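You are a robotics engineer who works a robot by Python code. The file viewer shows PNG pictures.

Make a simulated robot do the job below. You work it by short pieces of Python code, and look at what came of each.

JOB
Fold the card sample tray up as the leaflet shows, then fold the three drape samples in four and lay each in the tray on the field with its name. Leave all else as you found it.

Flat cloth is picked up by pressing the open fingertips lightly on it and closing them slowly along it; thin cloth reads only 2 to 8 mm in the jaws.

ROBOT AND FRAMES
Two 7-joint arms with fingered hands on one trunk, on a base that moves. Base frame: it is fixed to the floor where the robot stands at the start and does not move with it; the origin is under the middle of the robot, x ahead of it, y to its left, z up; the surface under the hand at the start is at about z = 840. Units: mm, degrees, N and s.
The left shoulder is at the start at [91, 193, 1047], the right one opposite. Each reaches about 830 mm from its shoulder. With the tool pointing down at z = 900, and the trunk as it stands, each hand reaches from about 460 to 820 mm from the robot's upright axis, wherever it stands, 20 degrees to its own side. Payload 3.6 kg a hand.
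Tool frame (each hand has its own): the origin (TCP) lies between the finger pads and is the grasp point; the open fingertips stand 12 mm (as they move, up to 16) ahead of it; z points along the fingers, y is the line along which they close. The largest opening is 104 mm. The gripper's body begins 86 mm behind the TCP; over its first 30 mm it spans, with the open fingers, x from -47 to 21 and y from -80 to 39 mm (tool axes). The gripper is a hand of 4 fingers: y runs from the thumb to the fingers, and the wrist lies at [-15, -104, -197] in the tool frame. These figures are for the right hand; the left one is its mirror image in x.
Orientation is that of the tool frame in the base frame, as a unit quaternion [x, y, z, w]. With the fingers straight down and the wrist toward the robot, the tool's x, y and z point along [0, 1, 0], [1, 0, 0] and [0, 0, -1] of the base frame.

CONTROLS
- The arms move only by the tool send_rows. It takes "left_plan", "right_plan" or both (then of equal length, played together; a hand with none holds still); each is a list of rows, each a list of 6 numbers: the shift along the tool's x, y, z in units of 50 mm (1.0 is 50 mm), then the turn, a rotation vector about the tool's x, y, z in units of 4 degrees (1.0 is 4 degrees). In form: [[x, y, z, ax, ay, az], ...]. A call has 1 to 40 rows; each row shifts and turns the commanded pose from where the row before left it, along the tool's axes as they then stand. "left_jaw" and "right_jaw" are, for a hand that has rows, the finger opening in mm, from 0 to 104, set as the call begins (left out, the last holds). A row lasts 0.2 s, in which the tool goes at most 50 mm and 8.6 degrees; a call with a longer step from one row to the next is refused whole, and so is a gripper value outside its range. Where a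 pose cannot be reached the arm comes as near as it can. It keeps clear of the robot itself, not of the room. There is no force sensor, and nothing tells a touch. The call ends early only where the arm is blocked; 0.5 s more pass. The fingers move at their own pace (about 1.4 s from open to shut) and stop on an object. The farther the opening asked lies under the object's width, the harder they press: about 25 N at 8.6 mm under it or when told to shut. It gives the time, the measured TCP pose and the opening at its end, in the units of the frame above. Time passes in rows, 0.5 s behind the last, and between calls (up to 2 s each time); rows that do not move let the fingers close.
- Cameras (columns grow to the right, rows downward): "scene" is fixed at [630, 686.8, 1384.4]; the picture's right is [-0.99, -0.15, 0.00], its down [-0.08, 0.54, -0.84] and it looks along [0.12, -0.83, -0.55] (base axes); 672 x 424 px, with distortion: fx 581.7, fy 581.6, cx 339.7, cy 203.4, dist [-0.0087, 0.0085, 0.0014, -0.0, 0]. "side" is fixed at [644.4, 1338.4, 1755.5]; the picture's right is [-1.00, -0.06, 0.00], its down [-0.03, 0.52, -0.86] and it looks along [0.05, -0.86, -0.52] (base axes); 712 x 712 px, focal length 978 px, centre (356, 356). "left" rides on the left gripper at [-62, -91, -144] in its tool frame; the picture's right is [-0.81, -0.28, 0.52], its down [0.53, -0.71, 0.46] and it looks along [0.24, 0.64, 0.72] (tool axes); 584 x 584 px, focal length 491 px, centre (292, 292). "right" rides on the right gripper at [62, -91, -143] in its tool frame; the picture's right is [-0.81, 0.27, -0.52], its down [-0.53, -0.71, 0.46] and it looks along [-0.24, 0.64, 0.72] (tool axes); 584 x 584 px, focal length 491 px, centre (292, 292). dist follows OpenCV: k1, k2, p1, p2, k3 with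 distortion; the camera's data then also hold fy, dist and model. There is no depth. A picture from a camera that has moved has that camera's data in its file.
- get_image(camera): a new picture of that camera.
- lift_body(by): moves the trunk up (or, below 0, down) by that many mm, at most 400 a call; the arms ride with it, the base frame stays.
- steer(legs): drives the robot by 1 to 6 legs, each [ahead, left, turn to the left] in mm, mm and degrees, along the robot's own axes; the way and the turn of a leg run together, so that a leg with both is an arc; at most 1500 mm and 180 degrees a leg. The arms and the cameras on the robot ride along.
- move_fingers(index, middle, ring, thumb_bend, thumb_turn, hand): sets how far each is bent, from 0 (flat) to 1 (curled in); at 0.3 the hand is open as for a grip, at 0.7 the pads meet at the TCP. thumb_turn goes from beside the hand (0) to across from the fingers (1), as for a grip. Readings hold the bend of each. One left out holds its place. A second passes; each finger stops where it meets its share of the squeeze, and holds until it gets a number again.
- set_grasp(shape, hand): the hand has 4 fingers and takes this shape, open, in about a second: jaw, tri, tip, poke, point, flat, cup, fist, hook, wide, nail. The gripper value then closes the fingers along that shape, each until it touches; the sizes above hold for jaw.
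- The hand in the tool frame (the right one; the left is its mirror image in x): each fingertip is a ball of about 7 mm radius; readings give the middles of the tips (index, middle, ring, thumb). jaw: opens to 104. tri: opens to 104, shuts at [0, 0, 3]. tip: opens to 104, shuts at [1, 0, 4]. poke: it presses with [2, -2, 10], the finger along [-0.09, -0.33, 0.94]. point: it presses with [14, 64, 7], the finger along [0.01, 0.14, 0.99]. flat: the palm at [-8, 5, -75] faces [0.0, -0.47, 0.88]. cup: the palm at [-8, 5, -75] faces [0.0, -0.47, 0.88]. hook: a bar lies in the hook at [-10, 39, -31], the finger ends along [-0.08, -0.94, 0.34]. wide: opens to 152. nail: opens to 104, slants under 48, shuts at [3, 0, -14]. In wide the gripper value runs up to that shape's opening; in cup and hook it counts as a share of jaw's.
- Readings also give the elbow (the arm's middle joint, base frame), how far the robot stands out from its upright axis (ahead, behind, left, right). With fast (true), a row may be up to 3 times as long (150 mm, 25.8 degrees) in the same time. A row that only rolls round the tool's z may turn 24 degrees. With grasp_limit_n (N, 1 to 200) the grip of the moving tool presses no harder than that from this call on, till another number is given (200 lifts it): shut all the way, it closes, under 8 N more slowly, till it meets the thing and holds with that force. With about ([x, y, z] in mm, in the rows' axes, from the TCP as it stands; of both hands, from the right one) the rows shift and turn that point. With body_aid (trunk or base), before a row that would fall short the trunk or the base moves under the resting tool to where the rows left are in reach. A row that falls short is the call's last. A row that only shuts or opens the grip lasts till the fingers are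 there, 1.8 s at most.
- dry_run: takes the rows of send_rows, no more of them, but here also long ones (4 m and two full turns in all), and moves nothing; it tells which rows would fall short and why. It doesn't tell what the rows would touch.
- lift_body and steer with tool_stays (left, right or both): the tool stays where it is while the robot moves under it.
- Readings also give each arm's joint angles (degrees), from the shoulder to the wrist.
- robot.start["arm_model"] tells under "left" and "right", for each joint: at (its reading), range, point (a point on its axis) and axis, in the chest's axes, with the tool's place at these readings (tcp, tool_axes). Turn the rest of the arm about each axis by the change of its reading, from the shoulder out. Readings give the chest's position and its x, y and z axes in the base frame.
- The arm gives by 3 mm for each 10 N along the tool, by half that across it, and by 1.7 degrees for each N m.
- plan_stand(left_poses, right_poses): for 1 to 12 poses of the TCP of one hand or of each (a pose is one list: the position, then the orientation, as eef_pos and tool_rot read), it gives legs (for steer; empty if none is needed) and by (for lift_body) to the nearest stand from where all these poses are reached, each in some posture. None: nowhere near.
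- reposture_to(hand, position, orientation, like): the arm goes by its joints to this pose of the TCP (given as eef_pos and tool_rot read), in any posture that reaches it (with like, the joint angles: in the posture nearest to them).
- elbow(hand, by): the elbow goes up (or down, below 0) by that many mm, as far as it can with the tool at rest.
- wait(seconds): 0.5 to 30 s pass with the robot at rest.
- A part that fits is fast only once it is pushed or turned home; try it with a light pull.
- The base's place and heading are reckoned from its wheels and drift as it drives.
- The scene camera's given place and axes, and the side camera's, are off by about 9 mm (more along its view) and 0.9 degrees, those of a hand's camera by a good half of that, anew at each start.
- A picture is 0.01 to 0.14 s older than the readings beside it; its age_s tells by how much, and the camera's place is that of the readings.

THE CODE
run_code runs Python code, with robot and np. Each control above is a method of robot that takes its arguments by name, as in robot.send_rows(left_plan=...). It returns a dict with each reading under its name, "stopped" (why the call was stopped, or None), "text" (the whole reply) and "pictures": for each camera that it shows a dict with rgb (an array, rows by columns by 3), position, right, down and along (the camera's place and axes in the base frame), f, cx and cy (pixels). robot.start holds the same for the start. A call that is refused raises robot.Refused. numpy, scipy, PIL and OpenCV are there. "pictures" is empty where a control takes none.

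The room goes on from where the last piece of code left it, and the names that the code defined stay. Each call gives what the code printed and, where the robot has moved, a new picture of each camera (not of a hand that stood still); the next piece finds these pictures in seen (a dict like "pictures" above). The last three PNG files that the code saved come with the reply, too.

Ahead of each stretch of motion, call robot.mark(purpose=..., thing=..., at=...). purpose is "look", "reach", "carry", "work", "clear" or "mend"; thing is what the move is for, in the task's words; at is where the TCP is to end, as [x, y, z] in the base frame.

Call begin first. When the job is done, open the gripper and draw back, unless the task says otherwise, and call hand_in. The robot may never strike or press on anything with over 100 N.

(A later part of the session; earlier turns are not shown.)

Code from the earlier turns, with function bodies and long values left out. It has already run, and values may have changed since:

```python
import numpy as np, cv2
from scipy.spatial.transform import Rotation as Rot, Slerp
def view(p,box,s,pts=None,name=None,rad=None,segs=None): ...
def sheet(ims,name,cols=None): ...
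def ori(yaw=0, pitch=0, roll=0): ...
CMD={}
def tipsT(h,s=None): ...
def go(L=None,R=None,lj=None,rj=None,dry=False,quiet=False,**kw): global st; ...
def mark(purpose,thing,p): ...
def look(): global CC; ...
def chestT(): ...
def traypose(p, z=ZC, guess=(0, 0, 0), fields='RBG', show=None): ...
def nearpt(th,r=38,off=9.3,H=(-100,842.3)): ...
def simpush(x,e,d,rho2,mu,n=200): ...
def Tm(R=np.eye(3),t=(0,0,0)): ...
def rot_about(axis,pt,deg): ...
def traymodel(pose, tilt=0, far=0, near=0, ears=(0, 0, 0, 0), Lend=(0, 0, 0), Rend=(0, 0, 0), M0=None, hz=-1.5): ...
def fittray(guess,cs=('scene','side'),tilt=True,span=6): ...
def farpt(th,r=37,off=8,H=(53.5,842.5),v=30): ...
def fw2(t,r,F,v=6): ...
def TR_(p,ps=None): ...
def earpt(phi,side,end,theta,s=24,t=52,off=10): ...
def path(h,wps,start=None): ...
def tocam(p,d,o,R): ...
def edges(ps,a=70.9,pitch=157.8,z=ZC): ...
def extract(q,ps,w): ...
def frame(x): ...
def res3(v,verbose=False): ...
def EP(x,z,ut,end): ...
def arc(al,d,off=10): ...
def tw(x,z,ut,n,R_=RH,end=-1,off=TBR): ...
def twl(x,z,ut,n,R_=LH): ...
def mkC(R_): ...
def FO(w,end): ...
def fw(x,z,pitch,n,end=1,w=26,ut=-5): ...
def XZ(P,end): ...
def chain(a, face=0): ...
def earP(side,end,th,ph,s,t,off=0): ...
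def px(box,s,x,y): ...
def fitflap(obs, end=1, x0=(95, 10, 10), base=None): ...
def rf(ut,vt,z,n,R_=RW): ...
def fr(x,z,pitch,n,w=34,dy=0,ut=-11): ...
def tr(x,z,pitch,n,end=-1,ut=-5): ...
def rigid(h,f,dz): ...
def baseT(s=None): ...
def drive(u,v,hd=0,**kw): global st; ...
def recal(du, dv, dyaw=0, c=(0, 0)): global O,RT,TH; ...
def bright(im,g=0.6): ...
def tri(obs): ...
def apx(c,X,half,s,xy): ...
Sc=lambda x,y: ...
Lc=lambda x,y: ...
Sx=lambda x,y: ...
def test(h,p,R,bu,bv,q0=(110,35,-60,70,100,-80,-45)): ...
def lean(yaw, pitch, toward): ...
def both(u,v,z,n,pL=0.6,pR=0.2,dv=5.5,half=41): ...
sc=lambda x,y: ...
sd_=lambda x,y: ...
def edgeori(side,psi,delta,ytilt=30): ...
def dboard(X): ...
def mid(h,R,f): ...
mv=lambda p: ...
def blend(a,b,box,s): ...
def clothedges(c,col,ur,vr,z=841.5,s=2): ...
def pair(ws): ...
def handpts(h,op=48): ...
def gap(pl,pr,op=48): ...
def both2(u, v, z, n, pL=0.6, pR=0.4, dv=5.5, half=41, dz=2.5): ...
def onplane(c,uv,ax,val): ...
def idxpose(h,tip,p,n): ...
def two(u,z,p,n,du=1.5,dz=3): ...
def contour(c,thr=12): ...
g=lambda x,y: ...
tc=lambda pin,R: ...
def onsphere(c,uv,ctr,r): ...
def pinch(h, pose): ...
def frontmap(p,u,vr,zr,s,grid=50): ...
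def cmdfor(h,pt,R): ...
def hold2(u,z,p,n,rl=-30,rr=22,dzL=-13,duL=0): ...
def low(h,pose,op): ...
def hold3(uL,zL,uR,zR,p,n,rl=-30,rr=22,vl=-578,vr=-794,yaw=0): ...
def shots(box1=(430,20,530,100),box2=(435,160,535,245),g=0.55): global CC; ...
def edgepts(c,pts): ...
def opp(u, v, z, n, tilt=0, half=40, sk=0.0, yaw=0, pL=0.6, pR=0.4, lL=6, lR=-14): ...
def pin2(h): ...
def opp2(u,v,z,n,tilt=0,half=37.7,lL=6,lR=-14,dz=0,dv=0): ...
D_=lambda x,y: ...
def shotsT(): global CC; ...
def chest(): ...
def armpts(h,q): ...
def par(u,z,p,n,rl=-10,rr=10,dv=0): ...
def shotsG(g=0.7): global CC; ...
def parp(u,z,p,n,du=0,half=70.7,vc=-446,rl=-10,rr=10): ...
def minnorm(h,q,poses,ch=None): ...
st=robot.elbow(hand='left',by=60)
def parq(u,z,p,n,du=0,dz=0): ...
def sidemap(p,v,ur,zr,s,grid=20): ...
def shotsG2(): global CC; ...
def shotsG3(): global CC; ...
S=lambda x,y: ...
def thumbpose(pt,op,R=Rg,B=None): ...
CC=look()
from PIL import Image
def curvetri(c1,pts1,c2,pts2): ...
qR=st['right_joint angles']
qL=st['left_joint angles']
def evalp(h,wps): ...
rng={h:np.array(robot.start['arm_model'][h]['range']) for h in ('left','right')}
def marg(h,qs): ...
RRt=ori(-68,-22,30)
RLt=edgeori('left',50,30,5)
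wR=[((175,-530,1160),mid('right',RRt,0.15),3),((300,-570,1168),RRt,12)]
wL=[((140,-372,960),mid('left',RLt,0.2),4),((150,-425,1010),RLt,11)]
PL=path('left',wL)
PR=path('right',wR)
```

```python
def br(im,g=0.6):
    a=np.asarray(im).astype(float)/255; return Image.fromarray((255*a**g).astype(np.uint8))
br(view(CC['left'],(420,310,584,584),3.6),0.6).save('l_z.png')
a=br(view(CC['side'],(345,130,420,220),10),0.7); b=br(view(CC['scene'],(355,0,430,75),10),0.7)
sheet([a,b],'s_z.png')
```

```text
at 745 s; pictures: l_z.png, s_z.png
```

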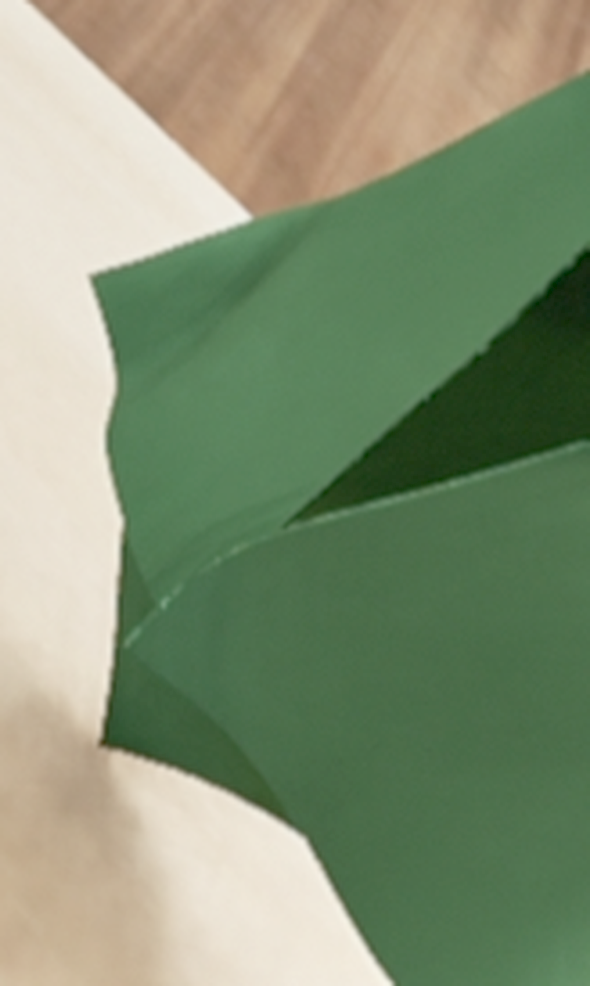

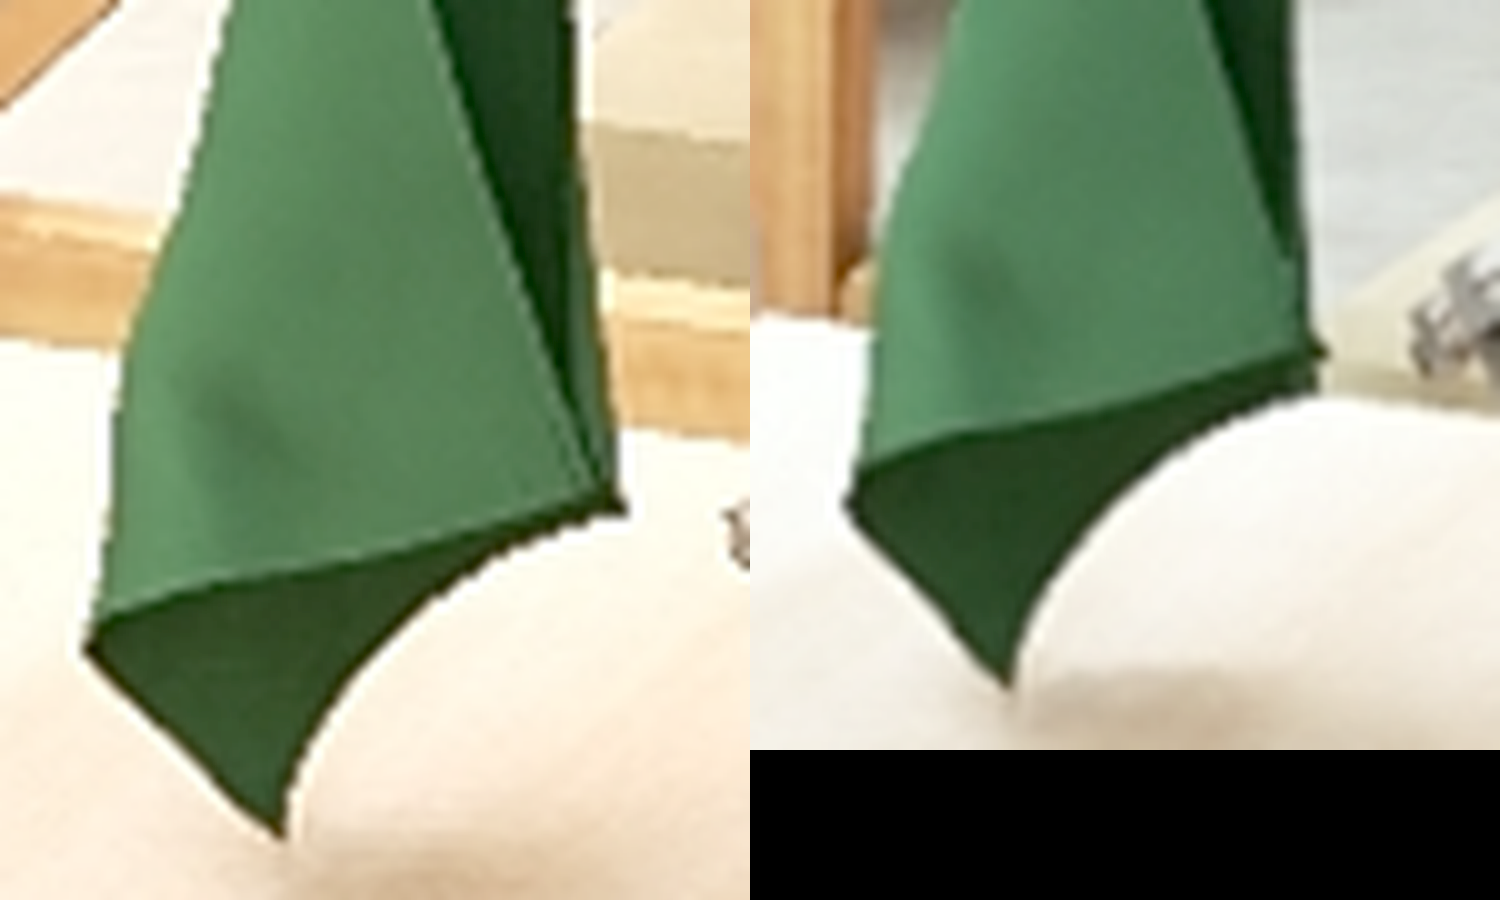

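```python
A=np.array([302.,-562,1166])
print('D',tri([('side',(407.3,181.2)),('scene',(412.5,35.2)),('left',(454.7,490))]))
print('lobe',tri([('side',(353.2,194.7)),('scene',(364.3,50.2)),('left',(445.3,386.3))]))
print('C',tri([('side',(373,213.5)),('scene',(380.7,68.7)),('left',(448.3,516.7))]))
# edge A-B in left cam and side
eL=[(584,378),(560,400),(540,419),(520,437),(499,456),(480,473)]
eS=[(388.5,130),(392,140),(395.5,150),(399,160),(402.5,170),(405.3,178)]
o=curvetri('side',eS,'left',eL)
dL=[(584,432),(550,442),(520,450),(499,456),(478,466),(465,478),(454.7,490)]
dS=[(402.5,135),(402.3,150),(402.2,162),(403,170),(405.5,177),(407.3,181)]
o=curvetri('side',dS,'left',dL)
```

```text
D (array([ 232. , -520.9,  959.9]), [1.0, 0.6, 3.1])
lobe (array([ 353.3, -499.7,  915.5]), [0.4, 1.8, 5.8])
C (array([ 338. , -577.6,  841.7]), [0.2, 0.3, 1.3])
(388.5, 130) [ 276.3 -522.6 1055.2] 35.3 -0.5 120
(392, 140) [ 269.  -519.1 1046.3] 3.4 -0.5 131
(395.5, 150) [ 261.1 -520.1 1025.7] 0.1 0.92 152
(399, 160) [ 253.2 -521.8 1003.4] 0.1 2.7 174
(402.5, 170) [ 245.  -523.2  981. ] 0.1 4.4 197
(405.3, 178) [ 238.4 -524.2  963. ] 0.1 5.8 216
(402.5, 135) [ 247.9 -534.8 1046.2] 31.1 -0.5 134
(402.3, 150) [ 250.1 -533.1 1023. ] 0.2 0.22 155
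(402.2, 162) [ 247.  -525.7  998.3] 0.2 1.94 180
(403, 170) [ 243.  -521.   982.1] 0.1 3.5 197
(405.5, 177) [ 236.5 -520.3  967. ] 0.1 5.16 214
(407.3, 181) [ 232.6 -521.9  957.7] 0.2 6.34 223
at 745 s; pictures: none, as the robot has not moved
```

```python
RLp=edgeori('left',58,25,5); print(RLp.round(2).T)
BLb=np.array([-6.9,-1.5,-2.8])
def thumbat(pt,R,op): return np.array(pt,float)-BLb-R@np.array([0.1,-(op/2+7.5),4.0])
entry=thumbat((276,-531,1043),RLp,24); print('entry cmd',entry,'index',entry+BLb+RLp@[0,19.5,4])
ax=RLp@np.array([0,0.35,0.94]); print('axis',ax)
pre=entry-48*ax; print(pre)
ptsR,_=armpts('right',st['right_joint angles']); print(ptsR)
def segd(x,a,b):
    t=np.clip((x-a)@(b-a)/((b-a)@(b-a)),0,1); return np.linalg.norm(x-a-t*(b-a))
for P in (pre,entry):
    c=P+BLb+RLp@np.array([-62,-91,-144.]); w=P+BLb+RLp@np.array([15,-104,-197.])
    print(c.round(),w.round(),[round(segd(c,ptsR[i],ptsR[i+1])) for i in range(3,len(ptsR)-1)],[round(segd(w,ptsR[i],ptsR[i+1])) for i in range(3,len(ptsR)-1)],round(gap((P,RLp),CMD['right'],24)))
evalp('left',[(pre,RLp,5),(entry,None,3)])
```

```text
[[-0.41  0.12 -0.9 ]
 [ 0.46  0.89 -0.09]
 [ 0.79 -0.45 -0.42]]
entry cmd [ 288.69694242 -510.45663199 1045.8747892 ] index [ 293.86044338 -496.48816893 1039.69121193]
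axis [ 0.90107547 -0.1116716  -0.42625398]
[ 245.44531993 -505.0963951  1066.33498012]
[array([-356., -554., 1047.]), array([-356., -622., 1047.]), array([-270., -633., 1080.]), array([ -66., -632., 1163.]), array([  12., -591., 1204.]), array([ 135., -461., 1282.]), array([ 173., -494., 1259.])]
[ 109. -530. 1188.] [  30. -508. 1142.] [116, 65, 102] [105, 96, 181] 33
[ 152. -536. 1168.] [  73. -514. 1122.] [155, 109, 103] [128, 115, 171] 33
left q end [124.   0. -72.  72.  17. -88. 150.] min/max q6 -105 -88 elbow [ -43. -262. 1046.] min elbow z 1015.0
at 745 s; pictures: none, as the robot has not moved
```

```python
for dl,yt in ((22,-15),(15,-10),(20,-25),(12,-20)):
    RLp=edgeori('left',58,dl,yt)
    entry=thumbat((277,-531,1040),RLp,24); ax=RLp@np.array([0,0.35,0.94]); pre=entry-48*ax
    fin=np.array([256.5,-519,971.])-BLb-RLp@np.array([-1.3,-2,4])
    print(dl,yt,'ax',ax.round(2),'entry',entry.round(),'fin',fin.round())
    for P in (pre,entry,fin):
        c=P+BLb+RLp@np.array([-62,-91,-144.]); w=P+BLb+RLp@np.array([15,-104,-197.])
        print('  ',c.round(),w.round(),[round(segd(c,ptsR[i],ptsR[i+1])) for i in range(3,len(ptsR)-1)],round(gap((P,RLp),CMD['right'],24)))
    evalp('left',[(pre,RLp,5),(entry,None,3),(fin,None,4)])
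```

```text
22 -15 ax [ 0.97 -0.02 -0.25] entry [ 289. -511. 1049.] fin [ 261. -514.  975.]
   [  84. -565. 1143.] [  15. -529. 1089.] [98, 90, 163] 93
   [ 131. -566. 1131.] [  62. -530. 1078.] [142, 127, 153] 83
   [ 102. -569. 1056.] [  33. -532. 1003.] [175, 174, 228] 157
left q end [118.   2. -88.  81.   0. -93. 155.] min/max q6 -105 -88 elbow [ -45. -254. 1008.] min elbow z 1008.0
15 -10 ax [ 0.98 -0.07 -0.18] entry [ 289. -511. 1047.] fin [ 261. -514.  974.]
   [  77. -547. 1133.] [  13. -516. 1071.] [106, 97, 167] 98
   [ 124. -551. 1124.] [  60. -520. 1062.] [143, 127, 154] 85
   [  96. -553. 1051.] [  31. -523.  989.] [178, 178, 230] 161
left q end [115.   4. -87.  83.  -5. -91. 162.] min/max q6 -105 -86 elbow [ -47. -245.  992.] min elbow z 992.0
20 -25 ax [ 0.99 -0.   -0.14] entry [ 288. -513. 1052.] fin [ 260. -514.  975.]
   [  74. -575. 1115.] [  11. -531. 1061.] [109, 108, 193] 92
   [ 121. -575. 1109.] [  59. -531. 1054.] [146, 140, 179] 84
   [  94. -577. 1031.] [  31. -532.  976.] [192, 192, 255] 157
left q end [119.   2. -94.  80.  -6. -93. 154.] min/max q6 -105 -88 elbow [ -45. -255. 1008.] min elbow z 1008.0
12 -20 ax [ 1.   -0.07 -0.06] entry [ 289. -512. 1050.] fin [ 261. -514.  974.]
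   [  67. -555. 1105.] [  11. -515. 1040.] [119, 118, 197] 104
   [ 115. -558. 1102.] [  59. -518. 1037.] [149, 142, 180] 98
   [  87. -560. 1025.] [  31. -520.  960.] [196, 196, 258] 168
left q end [115.   4. -93.  82. -12. -90. 162.] min/max q6 -104 -85 elbow [ -47. -244.  991.] min elbow z 991.0
at 745 s; pictures: none, as the robot has not moved
```

```python
RLp=edgeori('left',58,20,-12)
entry=thumbat((277,-531,1040),RLp,24); ax=RLp@np.array([0,0.35,0.94]); pre=entry-55*ax
w=[((195,-478,1030),mid('left',RLp,0.8),4),(pre,RLp,4)]
evalp('left',w)
mark('mend','green sample: second corner',pre)
go(w,None,lj=24)
look()
a=br(view(CC['left'],(200,250,584,584),2.6),0.7); a.save('l_z.png')
br(view(CC['side'],(345,100,440,220),8),0.7).save('s_z.png')
```

```text
left q end [125.   4. -81.  89.   6. -99. 150.] min/max q6 -106 -99 elbow [ -42. -242. 1047.] min elbow z 1013.0
t 747.9 stopped None
left pos [ 228.2 -509.6 1059.3] err [-7.5 -0.8 -2.3] rot err [ 0.2 -0.2  0. ] open 25.5 q [124.7, 4.6, -81.5, 90.7, 5.8, -100.5, 151.0]
   tips [[240.5, -495.1, 1063.0], [184.1, -493.3, 1066.6], [171.9, -487.2, 1052.7], [222.2, -527.6, 1053.7]] tool [[-1.2, 18.9, 4.2], [8.0, -4.0, -46.7], [25.4, -7.1, -54.9], [0.4, -19.5, 3.3]]
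>> left joints allow a turn about the tool's z of: [150.0, 0.0]
at 748 s; pictures: scene, left, side, l_z.png, s_z.png
```

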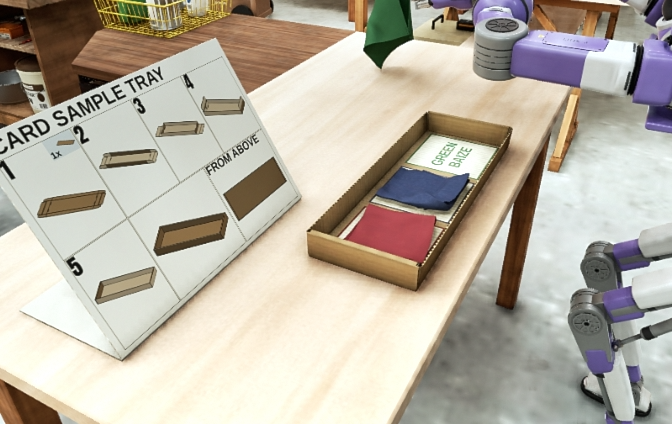

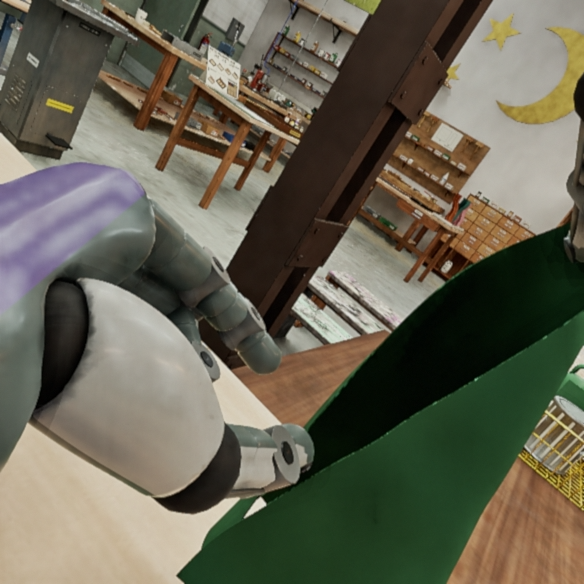

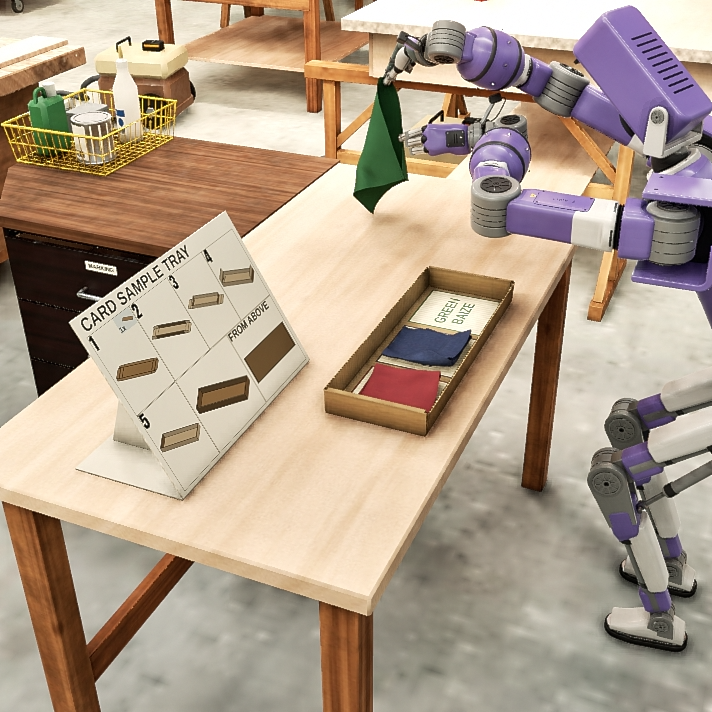

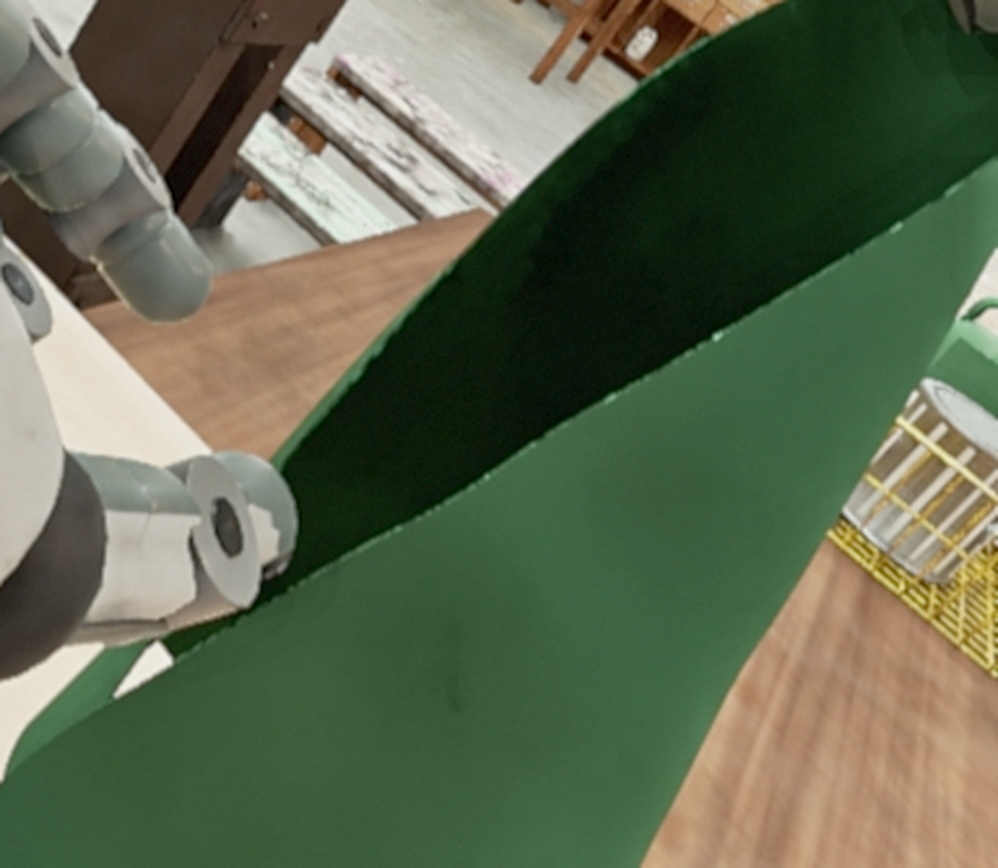

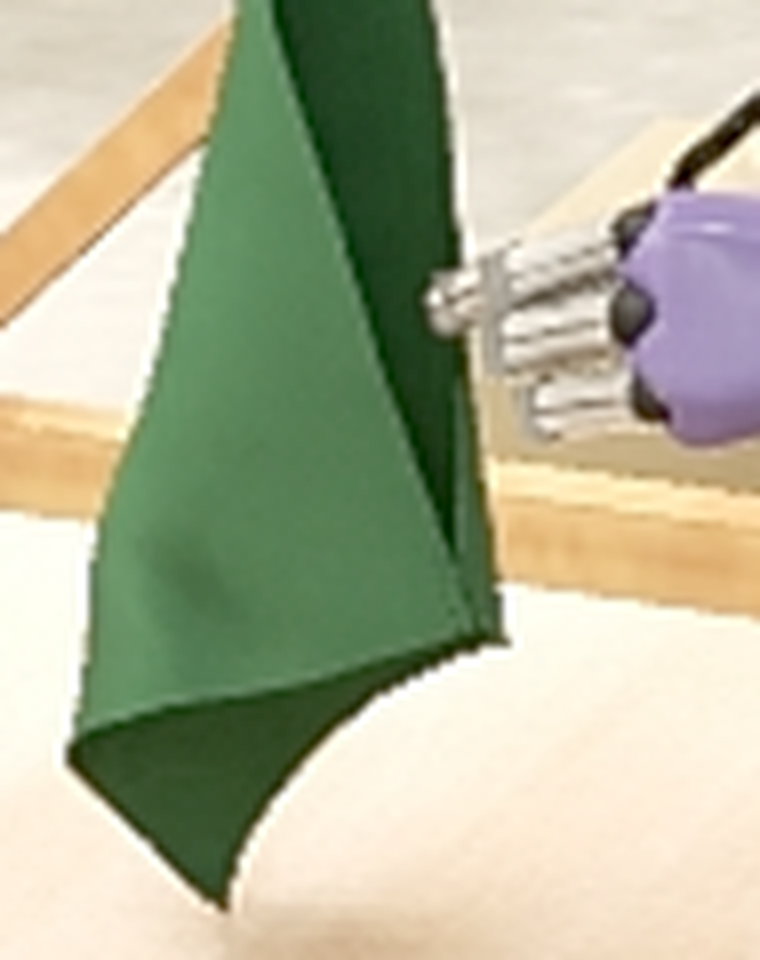

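```python
eL=[(500,252),(445,281),(400,327),(370,358),(340,391),(310,423),(262,496),(243,518)]
eS=[(381,110),(385,121),(388.5,130),(392,140),(395.5,150),(399,160),(402.5,170)]
oB=curvetri('side',eS,'left',eL)
dL=[(583,311),(545,338),(476,380),(410,418),(350,456),(300,483),(260,509),(215,541),(178,576)]
dS=[(400.5,110),(402,122),(402.7,135),(402.3,150),(402.2,162),(403,170),(405.5,177),(407.3,181)]
oD=curvetri('side',dS,'left',dL)
tp=tipsT('left')
br(view(CC['left'],(150,250,584,584),2.3,pts=[tp[0],tp[3],np.array([277,-531,1040.]),np.array([262,-530,1050.]),np.array([277+18.3,-531+32.5,1049.])],rad=7),0.7).save('l_z.png')
```

```text
(381, 110) [ 296.7 -521.7 1110. ] 0.5 1.32 69
(385, 121) [ 286.6 -520.5 1087.2] 0.2 2.34 90
(388.5, 130) [ 278.  -519.9 1068.5] 0.2 3.44 109
(392, 140) [ 269.3 -519.3 1047.5] 0.3 4.64 130
(395.5, 150) [ 261.5 -521.1 1025.3] 0.1 5.46 152
(399, 160) [ 253.9 -523.6 1002.8] 0.1 6.32 174
(402.5, 170) [ 245.1 -523.7  980.8] 0.1 8.26 197
(400.5, 110) [ 265.6 -558.1 1103.3] 0.5 1.94 73
(402, 122) [ 258.5 -550.  1079.9] 0.3 2.9 97
(402.7, 135) [ 253.4 -542.3 1053.7] 0.2 3.92 124
(402.3, 150) [ 249.7 -532.1 1023.4] 0.1 5.26 155
(402.2, 162) [ 246.8 -525.4  998.4] 0.3 6.36 180
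(403, 170) [ 243.2 -521.4  982. ] 0.2 7.02 197
(405.5, 177) [ 236.4 -520.   967.2] 0.1 7.8 214
(407.3, 181) [ 231.7 -519.3  958.8] 0.2 8.28 223
at 748 s; pictures: l_z.png
```

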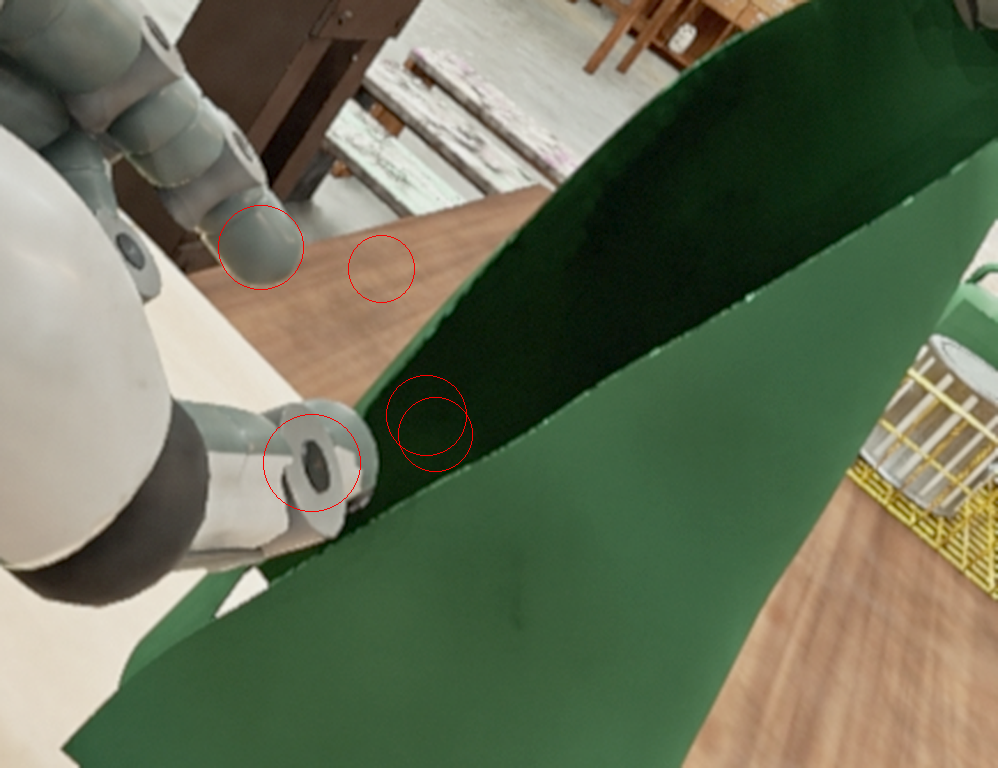

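```python
BLb=np.array([-7.5,-0.8,-2.3])
w=[(thumbat((258,-531.5,1056),RLp,24),RLp,3),(thumbat((283,-531,1050),RLp,24),None,3),(thumbat((272,-531,1012),RLp,24),None,4),(thumbat((256,-532,970),RLp,24),None,5)]
evalp('left',w)
mark('mend','green sample: second corner',w[-1][0])
go(w,None)
look()
br(view(CC['left'],(150,200,584,584),2.3),0.7).save('l_z.png')
a=br(view(CC['side'],(345,130,430,220),9),0.7); b=br(view(CC['scene'],(355,0,440,90),9),0.7)
sheet([a,b],'s_z.png')
```

```text
left q end [118.   3. -87.  80.  -0. -91. 157.] min/max q6 -97 -86 elbow [ -46. -252. 1005.] min elbow z 1005.0
t 751.4 stopped None
left pos [ 263.2 -514.3  974.9] err [-5.6 -1.5 -2.9] rot err [ 0.2 -0.2  0. ] open 25.5 q [114.4, 2.4, -83.9, 81.0, -4.0, -91.6, 154.7]
   tips [[275.6, -499.8, 978.6], [219.1, -498.0, 982.2], [206.9, -491.9, 968.3], [257.2, -532.3, 969.3]] tool [[-1.2, 18.9, 4.2], [8.0, -4.0, -46.7], [25.4, -7.1, -54.9], [0.4, -19.5, 3.3]]
>> left joints allow a turn about the tool's z of: [190.0, -80.0]
at 752 s; pictures: scene, left, side, l_z.png, s_z.png
```

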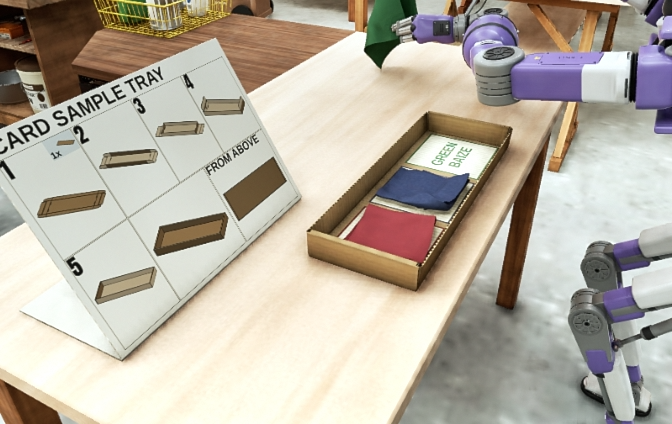

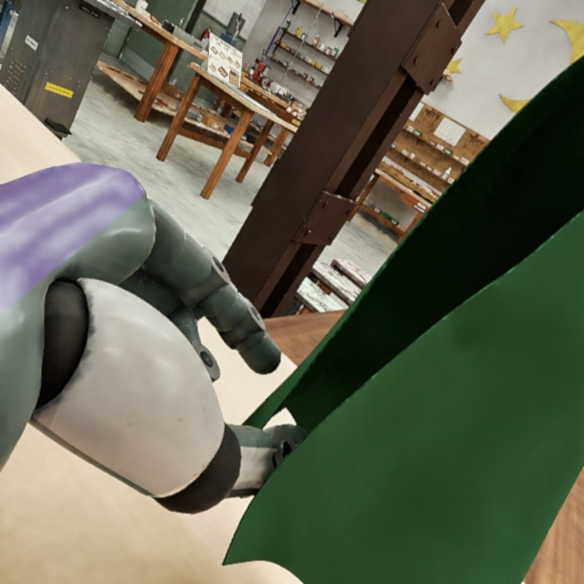

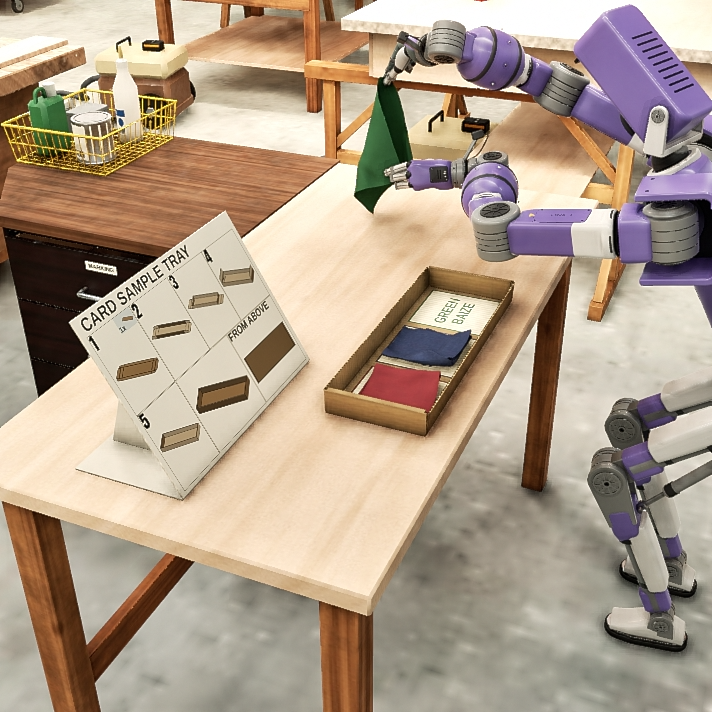

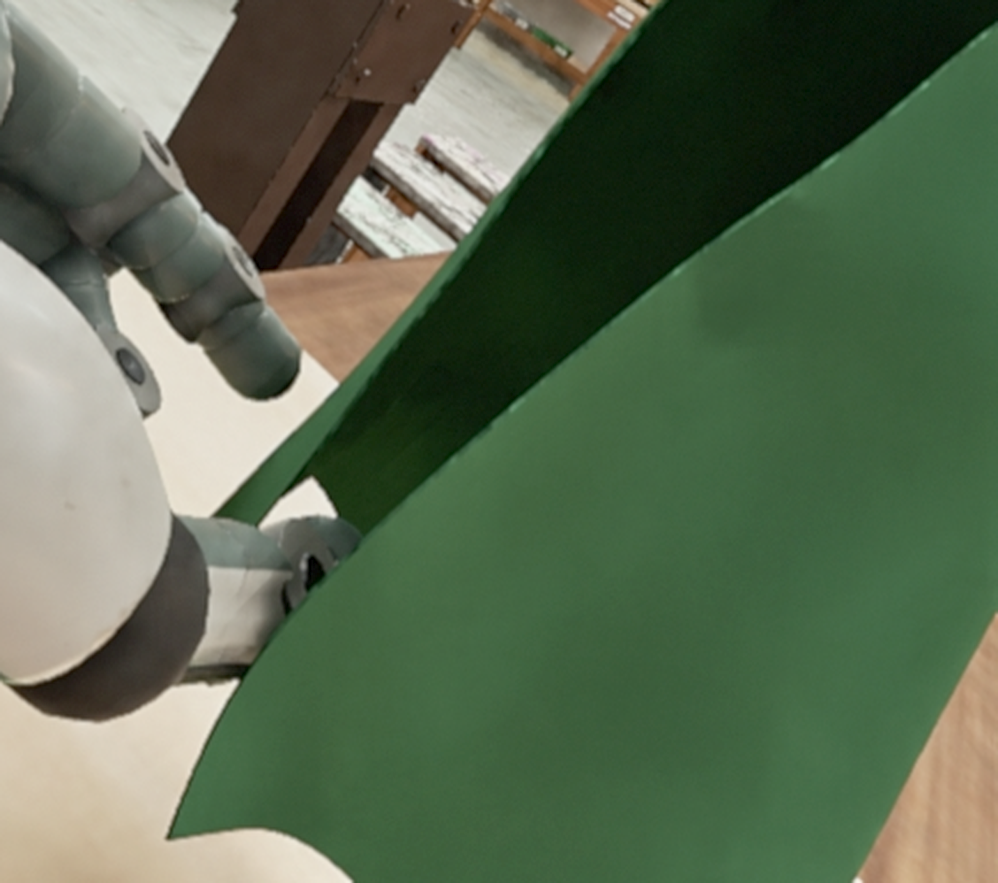

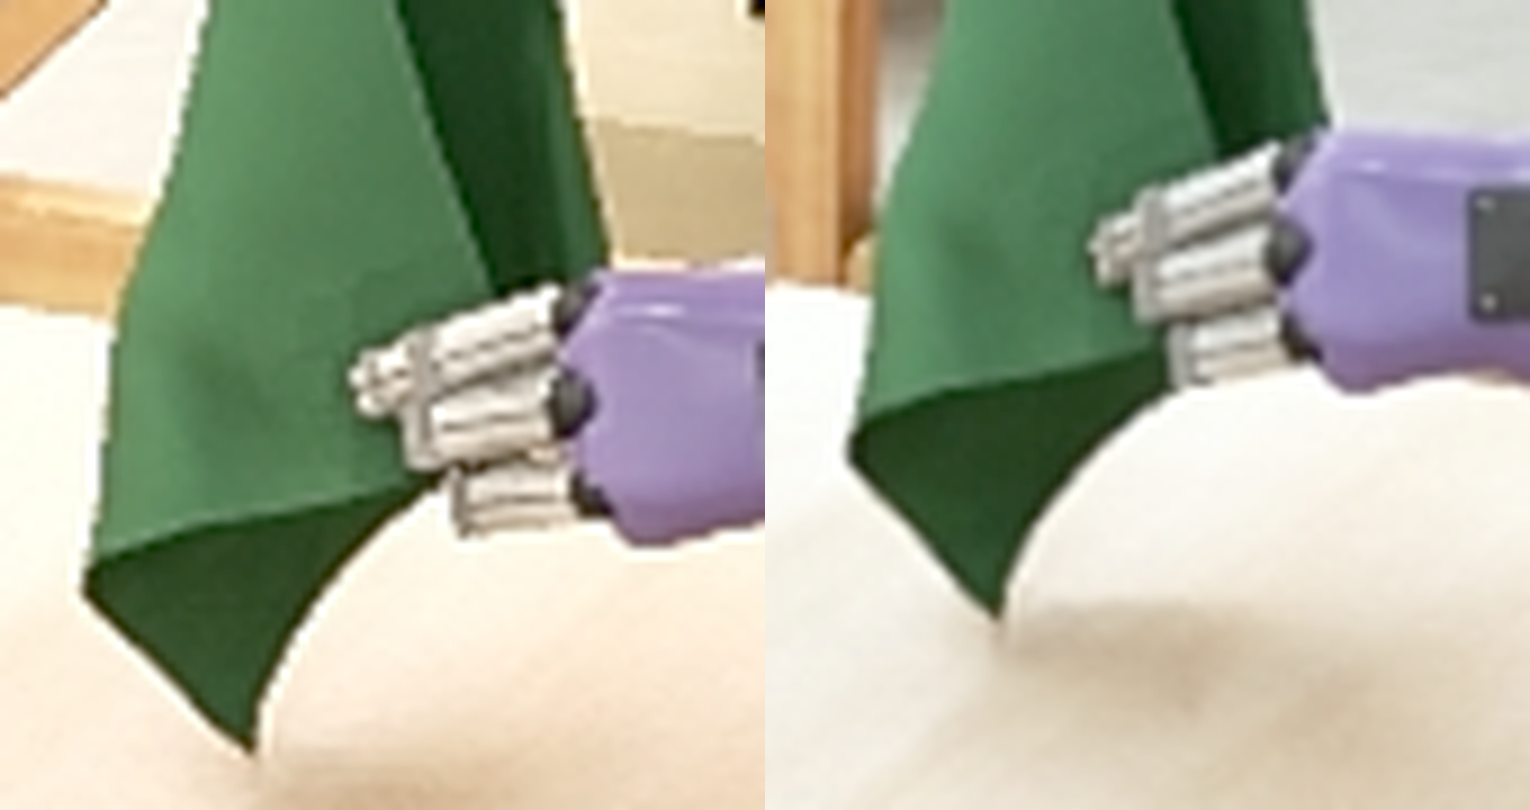

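```python
p=CMD['left'][0]+np.array([-5,-1,-3.])
go([(p,None,2),(None,None,6)],None,lj=0,grasp_limit_n=4)
look()
br(view(CC['left'],(150,200,584,584),2.3),0.7).save('l_z.png')
a=br(view(CC['side'],(345,130,430,220),9),0.7); b=br(view(CC['scene'],(355,0,440,90),9),0.7)
sheet([a,b],'s_z.png')
```

```text
t 753.8 stopped None
left pos [ 258.5 -515.4  972.5] err [-5.3 -1.6 -2.3] rot err [ 0.1 -0.4  0.1] open 0.0 q [114.0, 2.7, -84.0, 82.2, -4.3, -92.5, 154.8]
   tips [[264.9, -514.4, 974.2], [211.4, -498.1, 981.0], [199.8, -492.3, 967.3], [257.4, -524.7, 967.9]] tool [[-2.6, 4.1, 4.7], [7.8, -4.2, -50.1], [24.7, -7.2, -57.8], [1.4, -9.6, 4.0]]
>> left joints allow a turn about the tool's z of: [190.0, -80.0]
at 754 s; pictures: scene, left, side, l_z.png, s_z.png
```

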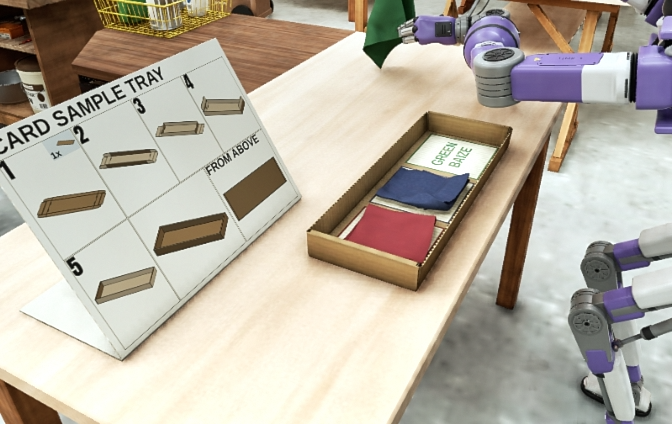

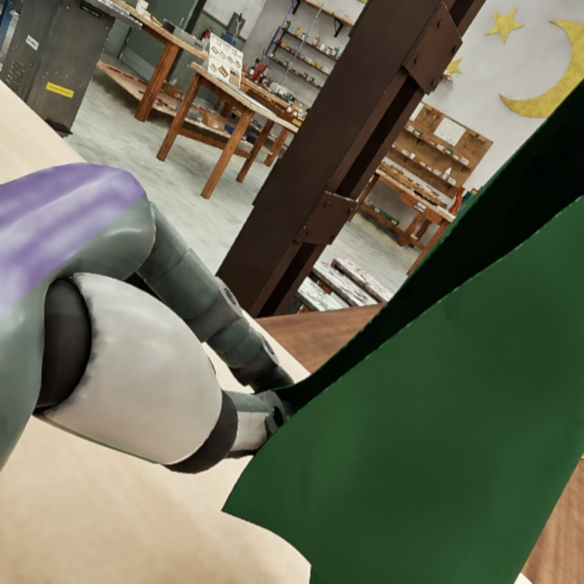

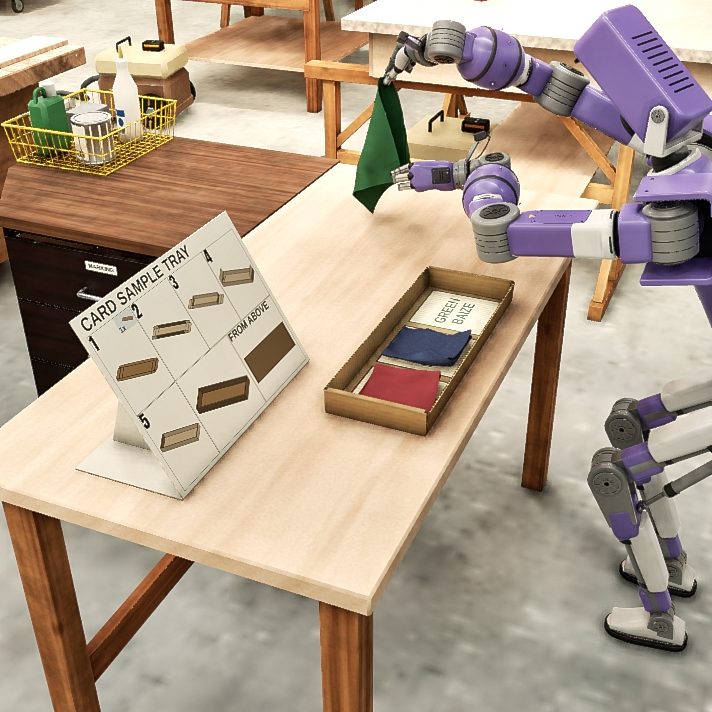

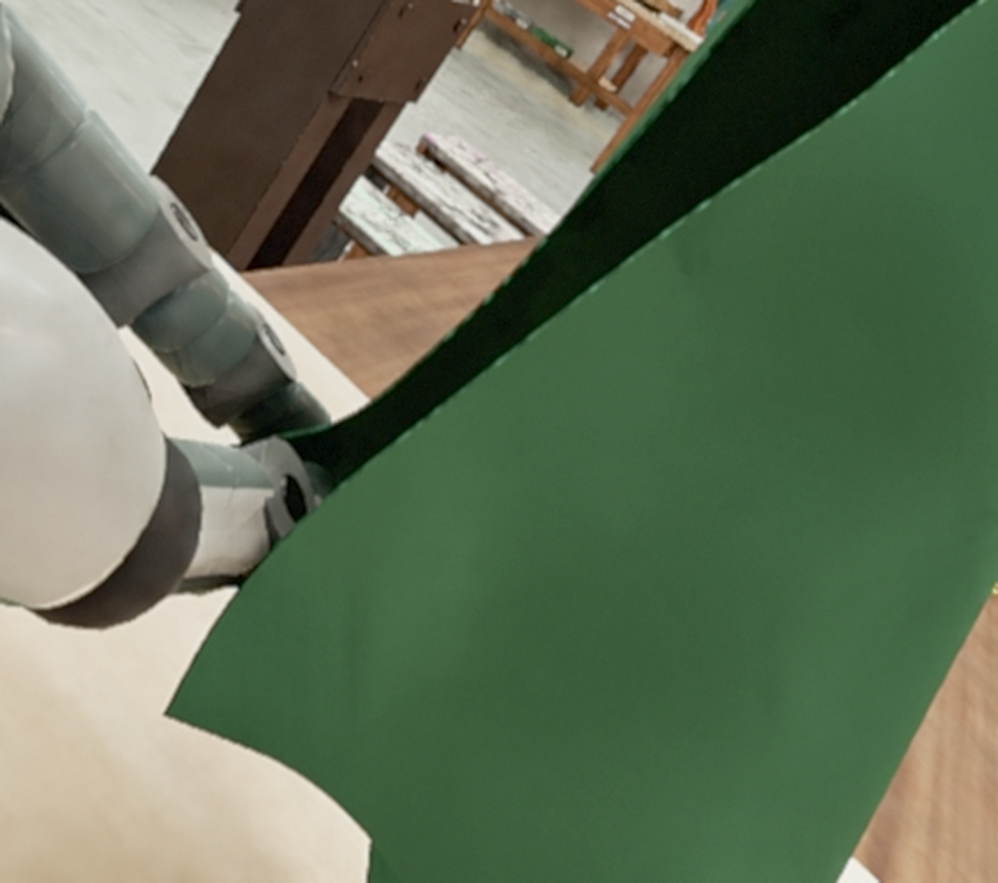

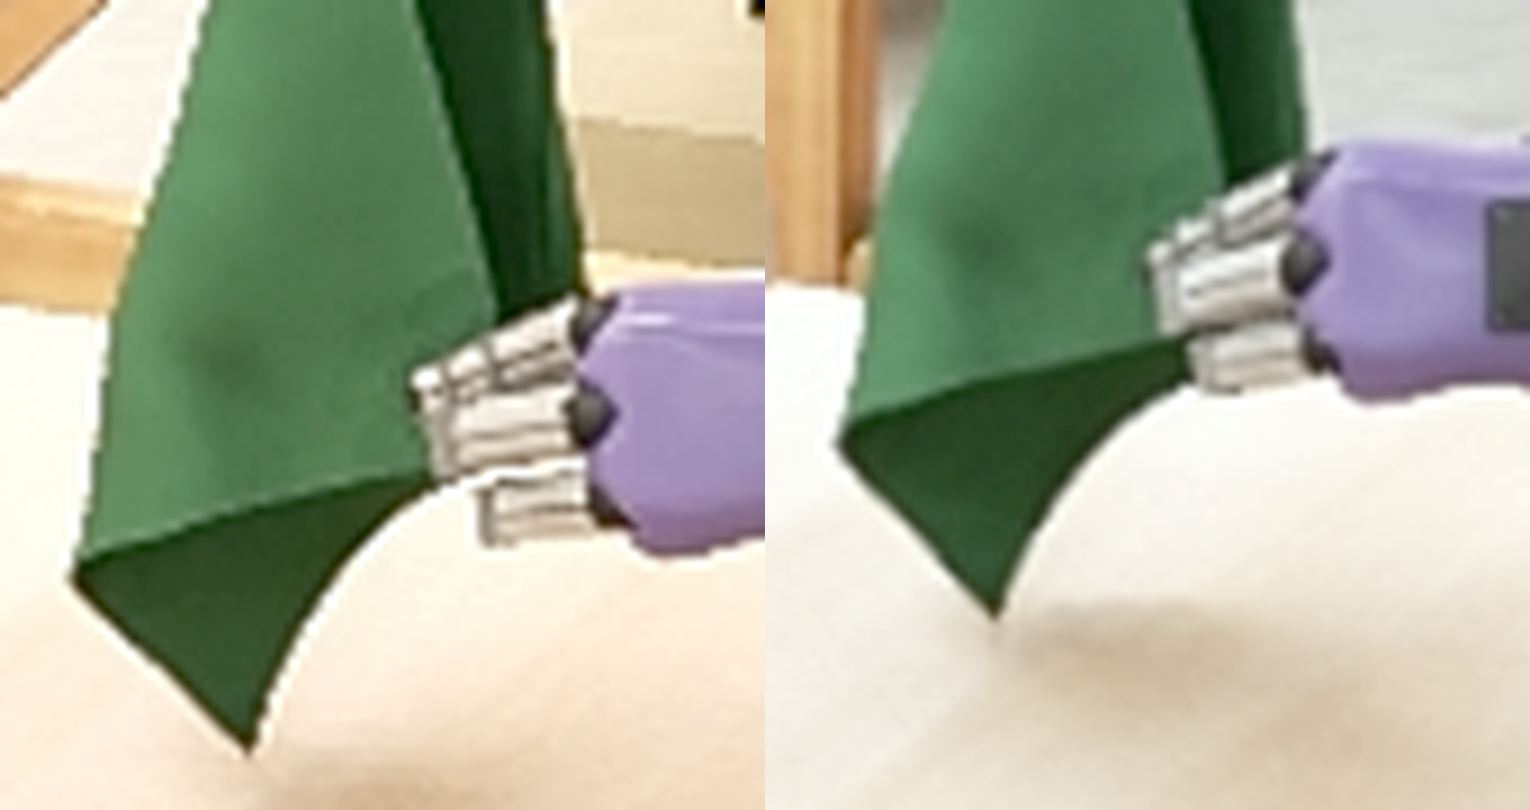

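```python
BL=np.array([-5.5,-1.6,-2.4]); BR=np.array([-0.5,6.5,2.0]); OL=np.array([-0.6,-2.8,4.3]); OR_=np.array([0.7,-1.3,4.5])
def pinch(h,pose): return pose[0]+(BL+pose[1]@OL if h=='left' else BR+pose[1]@OR_)
def cmdfor(h,pt,R): return np.array(pt,float)-pinch(h,(np.zeros(3),R))
pL0=pinch('left',CMD['left']); pR0=pinch('right',CMD['right']); print(pL0,pR0,np.linalg.norm(pL0-pR0))
RL1=ori(0,-8,-12); RR1=ori(0,-8,30)
pR1=np.array([185,-603,1115.]); rel0=pL0-pR0; rel1=np.array([0,203,0.])
N=22; PL=[];PR=[]
ss=lambda x:(lambda y:y*y*(3-2*y))(np.clip(x,0,1))
sL=Slerp([0,1],Rot.from_matrix([CMD['left'][1],RL1])); sR=Slerp([0,1],Rot.from_matrix([CMD['right'][1],RR1]))
for k in range(1,N+1):
    t=k/N; f=0.5*t+0.5*ss(t)
    a=np.arccos(rel0@rel1/np.linalg.norm(rel0)/np.linalg.norm(rel1)); rel=(np.sin((1-f)*a)*rel0+np.sin(f*a)*rel1)/np.sin(a)*(1-0.02*np.sin(np.pi*f))
    pr=pR0+(pR1-pR0)*np.array([f**1.5,f,f**2]); RR=sR(min(1,0.3*ss(t*1.25)+0.7*t*1.25)).as_matrix(); RL=sL(f).as_matrix()
    PR.append((cmdfor('right',pr,RR),RR)); PL.append((cmdfor('left',pr+rel,RL),RL))
qLs=minnorm('left',st['left_joint angles'],PL); qRs=minnorm('right',st['right_joint angles'],PR)
for k in range(0,N,3):
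    pl,_=armpts('left',qLs[k]); pr,_=armpts('right',qRs[k]); c=PL[k][0]+PL[k][1]@np.array([-62,-91,-144.])
    print(k,pinch('left',PL[k]).round(),pinch('right',PR[k]).round(),round(gap(PL[k],PR[k],0)),round(min(segd(c,pr[i],pr[i+1]) for i in (3,4,5))),'elbL',pl[3],qLs[k].round(0)[4:],qRs[k].round(0)[4:])
r=go(PL,PR,dry=True)
```

```text
[ 260.90238479 -519.62605531  970.91517204] [ 302.19447798 -562.54448744 1166.2241843 ] 204.18775440281001
0 [ 261. -514.  973.] [ 302. -564. 1166.] 147 174 elbL [ -49. -243.  995.] [ -2. -90. 153.] [ 32. -97.  97.]
3 [ 258. -490.  982.] [ 296. -568. 1165.] 129 181 elbL [ -48. -204. 1009.] [  4. -87. 144.] [ 37. -92.  91.]
6 [ 250. -462.  999.] [ 285. -574. 1162.] 126 187 elbL [ -54. -161. 1032.] [ 14. -82. 132.] [ 45. -87.  82.]
9 [ 239. -436. 1022.] [ 268. -580. 1156.] 136 205 elbL [ -64. -126. 1062.] [ 28. -77. 117.] [ 55. -81.  71.]
12 [ 225. -415. 1049.] [ 246. -587. 1147.] 140 235 elbL [ -75. -108. 1093.] [ 44. -75.  99.] [ 67. -78.  58.]
15 [ 210. -403. 1076.] [ 223. -594. 1136.] 156 264 elbL [ -81. -107. 1120.] [ 58. -76.  82.] [ 77. -77.  46.]
18 [ 196. -399. 1099.] [ 201. -599. 1124.] 164 275 elbL [ -83. -118. 1143.] [ 67. -79.  68.] [ 82. -77.  42.]
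21 [ 185. -400. 1115.] [ 185. -603. 1115.] 162 277 elbL [ -83. -132. 1159.] [ 73. -83.  59.] [ 83. -77.  45.]
left rows 22 max step [12.4  4.3]
right rows 22 max step [8.8 4.5]
every row is in reach
left fingertips at the last pose, as now bent (base frame): [[664.0, -620.0, 1116.0], [656.0, -595.0, 1166.0], [659.0, -576.0, 1170.0], [652.0, -612.0, 1113.0]]
right fingertips at the last pose, as now bent (base frame): [[598.0, -810.0, 1115.0], [571.0, -843.0, 1160.0], [563.0, -858.0, 1157.0], [585.0, -808.0, 1113.0]]
at 754 s; pictures: scene, side
```

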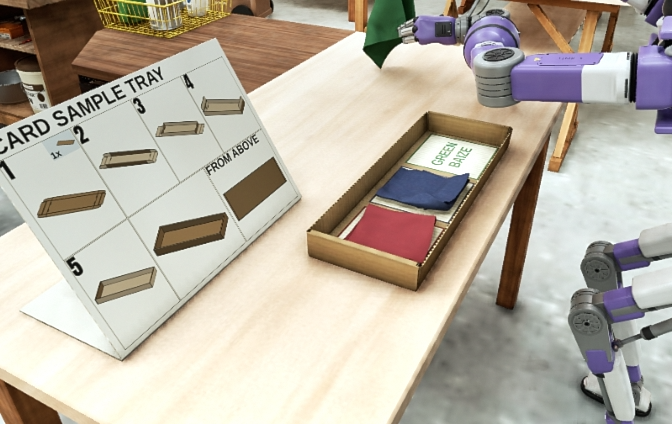

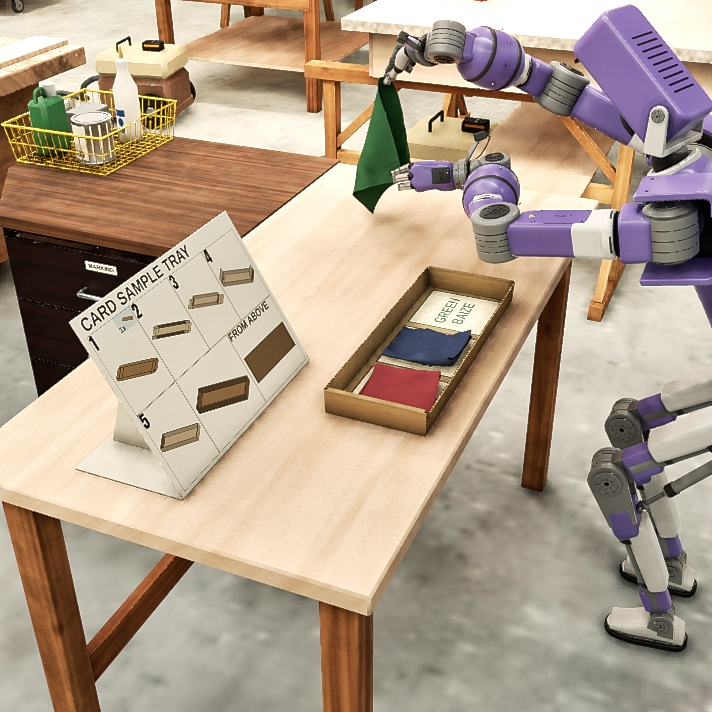

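```python
mark('mend','green sample: unroll between both hands',PR[-1][0])
go(PL,PR)
look()
br(view(CC['side'],(360,70,520,280),4.5),0.8).save('s_z.png')
```

```text
t 758.8 stopped None
left pos [ 185.  -397.1 1118.4] err [-7.7 -0.2 -3.4] rot err [-0.  -0.3  0.2] open 0.0 q [144.6, 25.9, -72.6, 83.4, 71.3, -84.3, 60.9]
   tips [[189.7, -400.6, 1115.0], [173.8, -378.0, 1169.2], [171.4, -360.3, 1172.5], [176.1, -396.6, 1112.9]] tool [[-2.6, 4.1, 4.7], [7.9, -3.7, -54.7], [24.5, -5.5, -61.9], [1.4, -9.6, 4.0]]
right pos [ 186.1 -605.7 1116.8] err [-0.2  6.7  0.1] rot err [ 0.5 -0.1  0.5] open 0.1 q [128.5, 47.2, -52.6, 85.5, 82.7, -76.8, 45.0]
   tips [[192.5, -601.5, 1114.3], [177.0, -641.0, 1158.5], [175.4, -658.8, 1155.7], [178.6, -604.8, 1112.2]] tool [[1.9, 6.1, 5.0], [-8.7, -3.4, -54.6], [-25.3, -5.5, -61.5], [-1.0, -8.0, 3.5]]
>> left joints allow a turn about the tool's z of: [100.0, -80.0]
>> right joints allow a turn about the tool's z of: [100.0, -90.0]
at 762 s; pictures: scene, right, left, side, s_z.png
```

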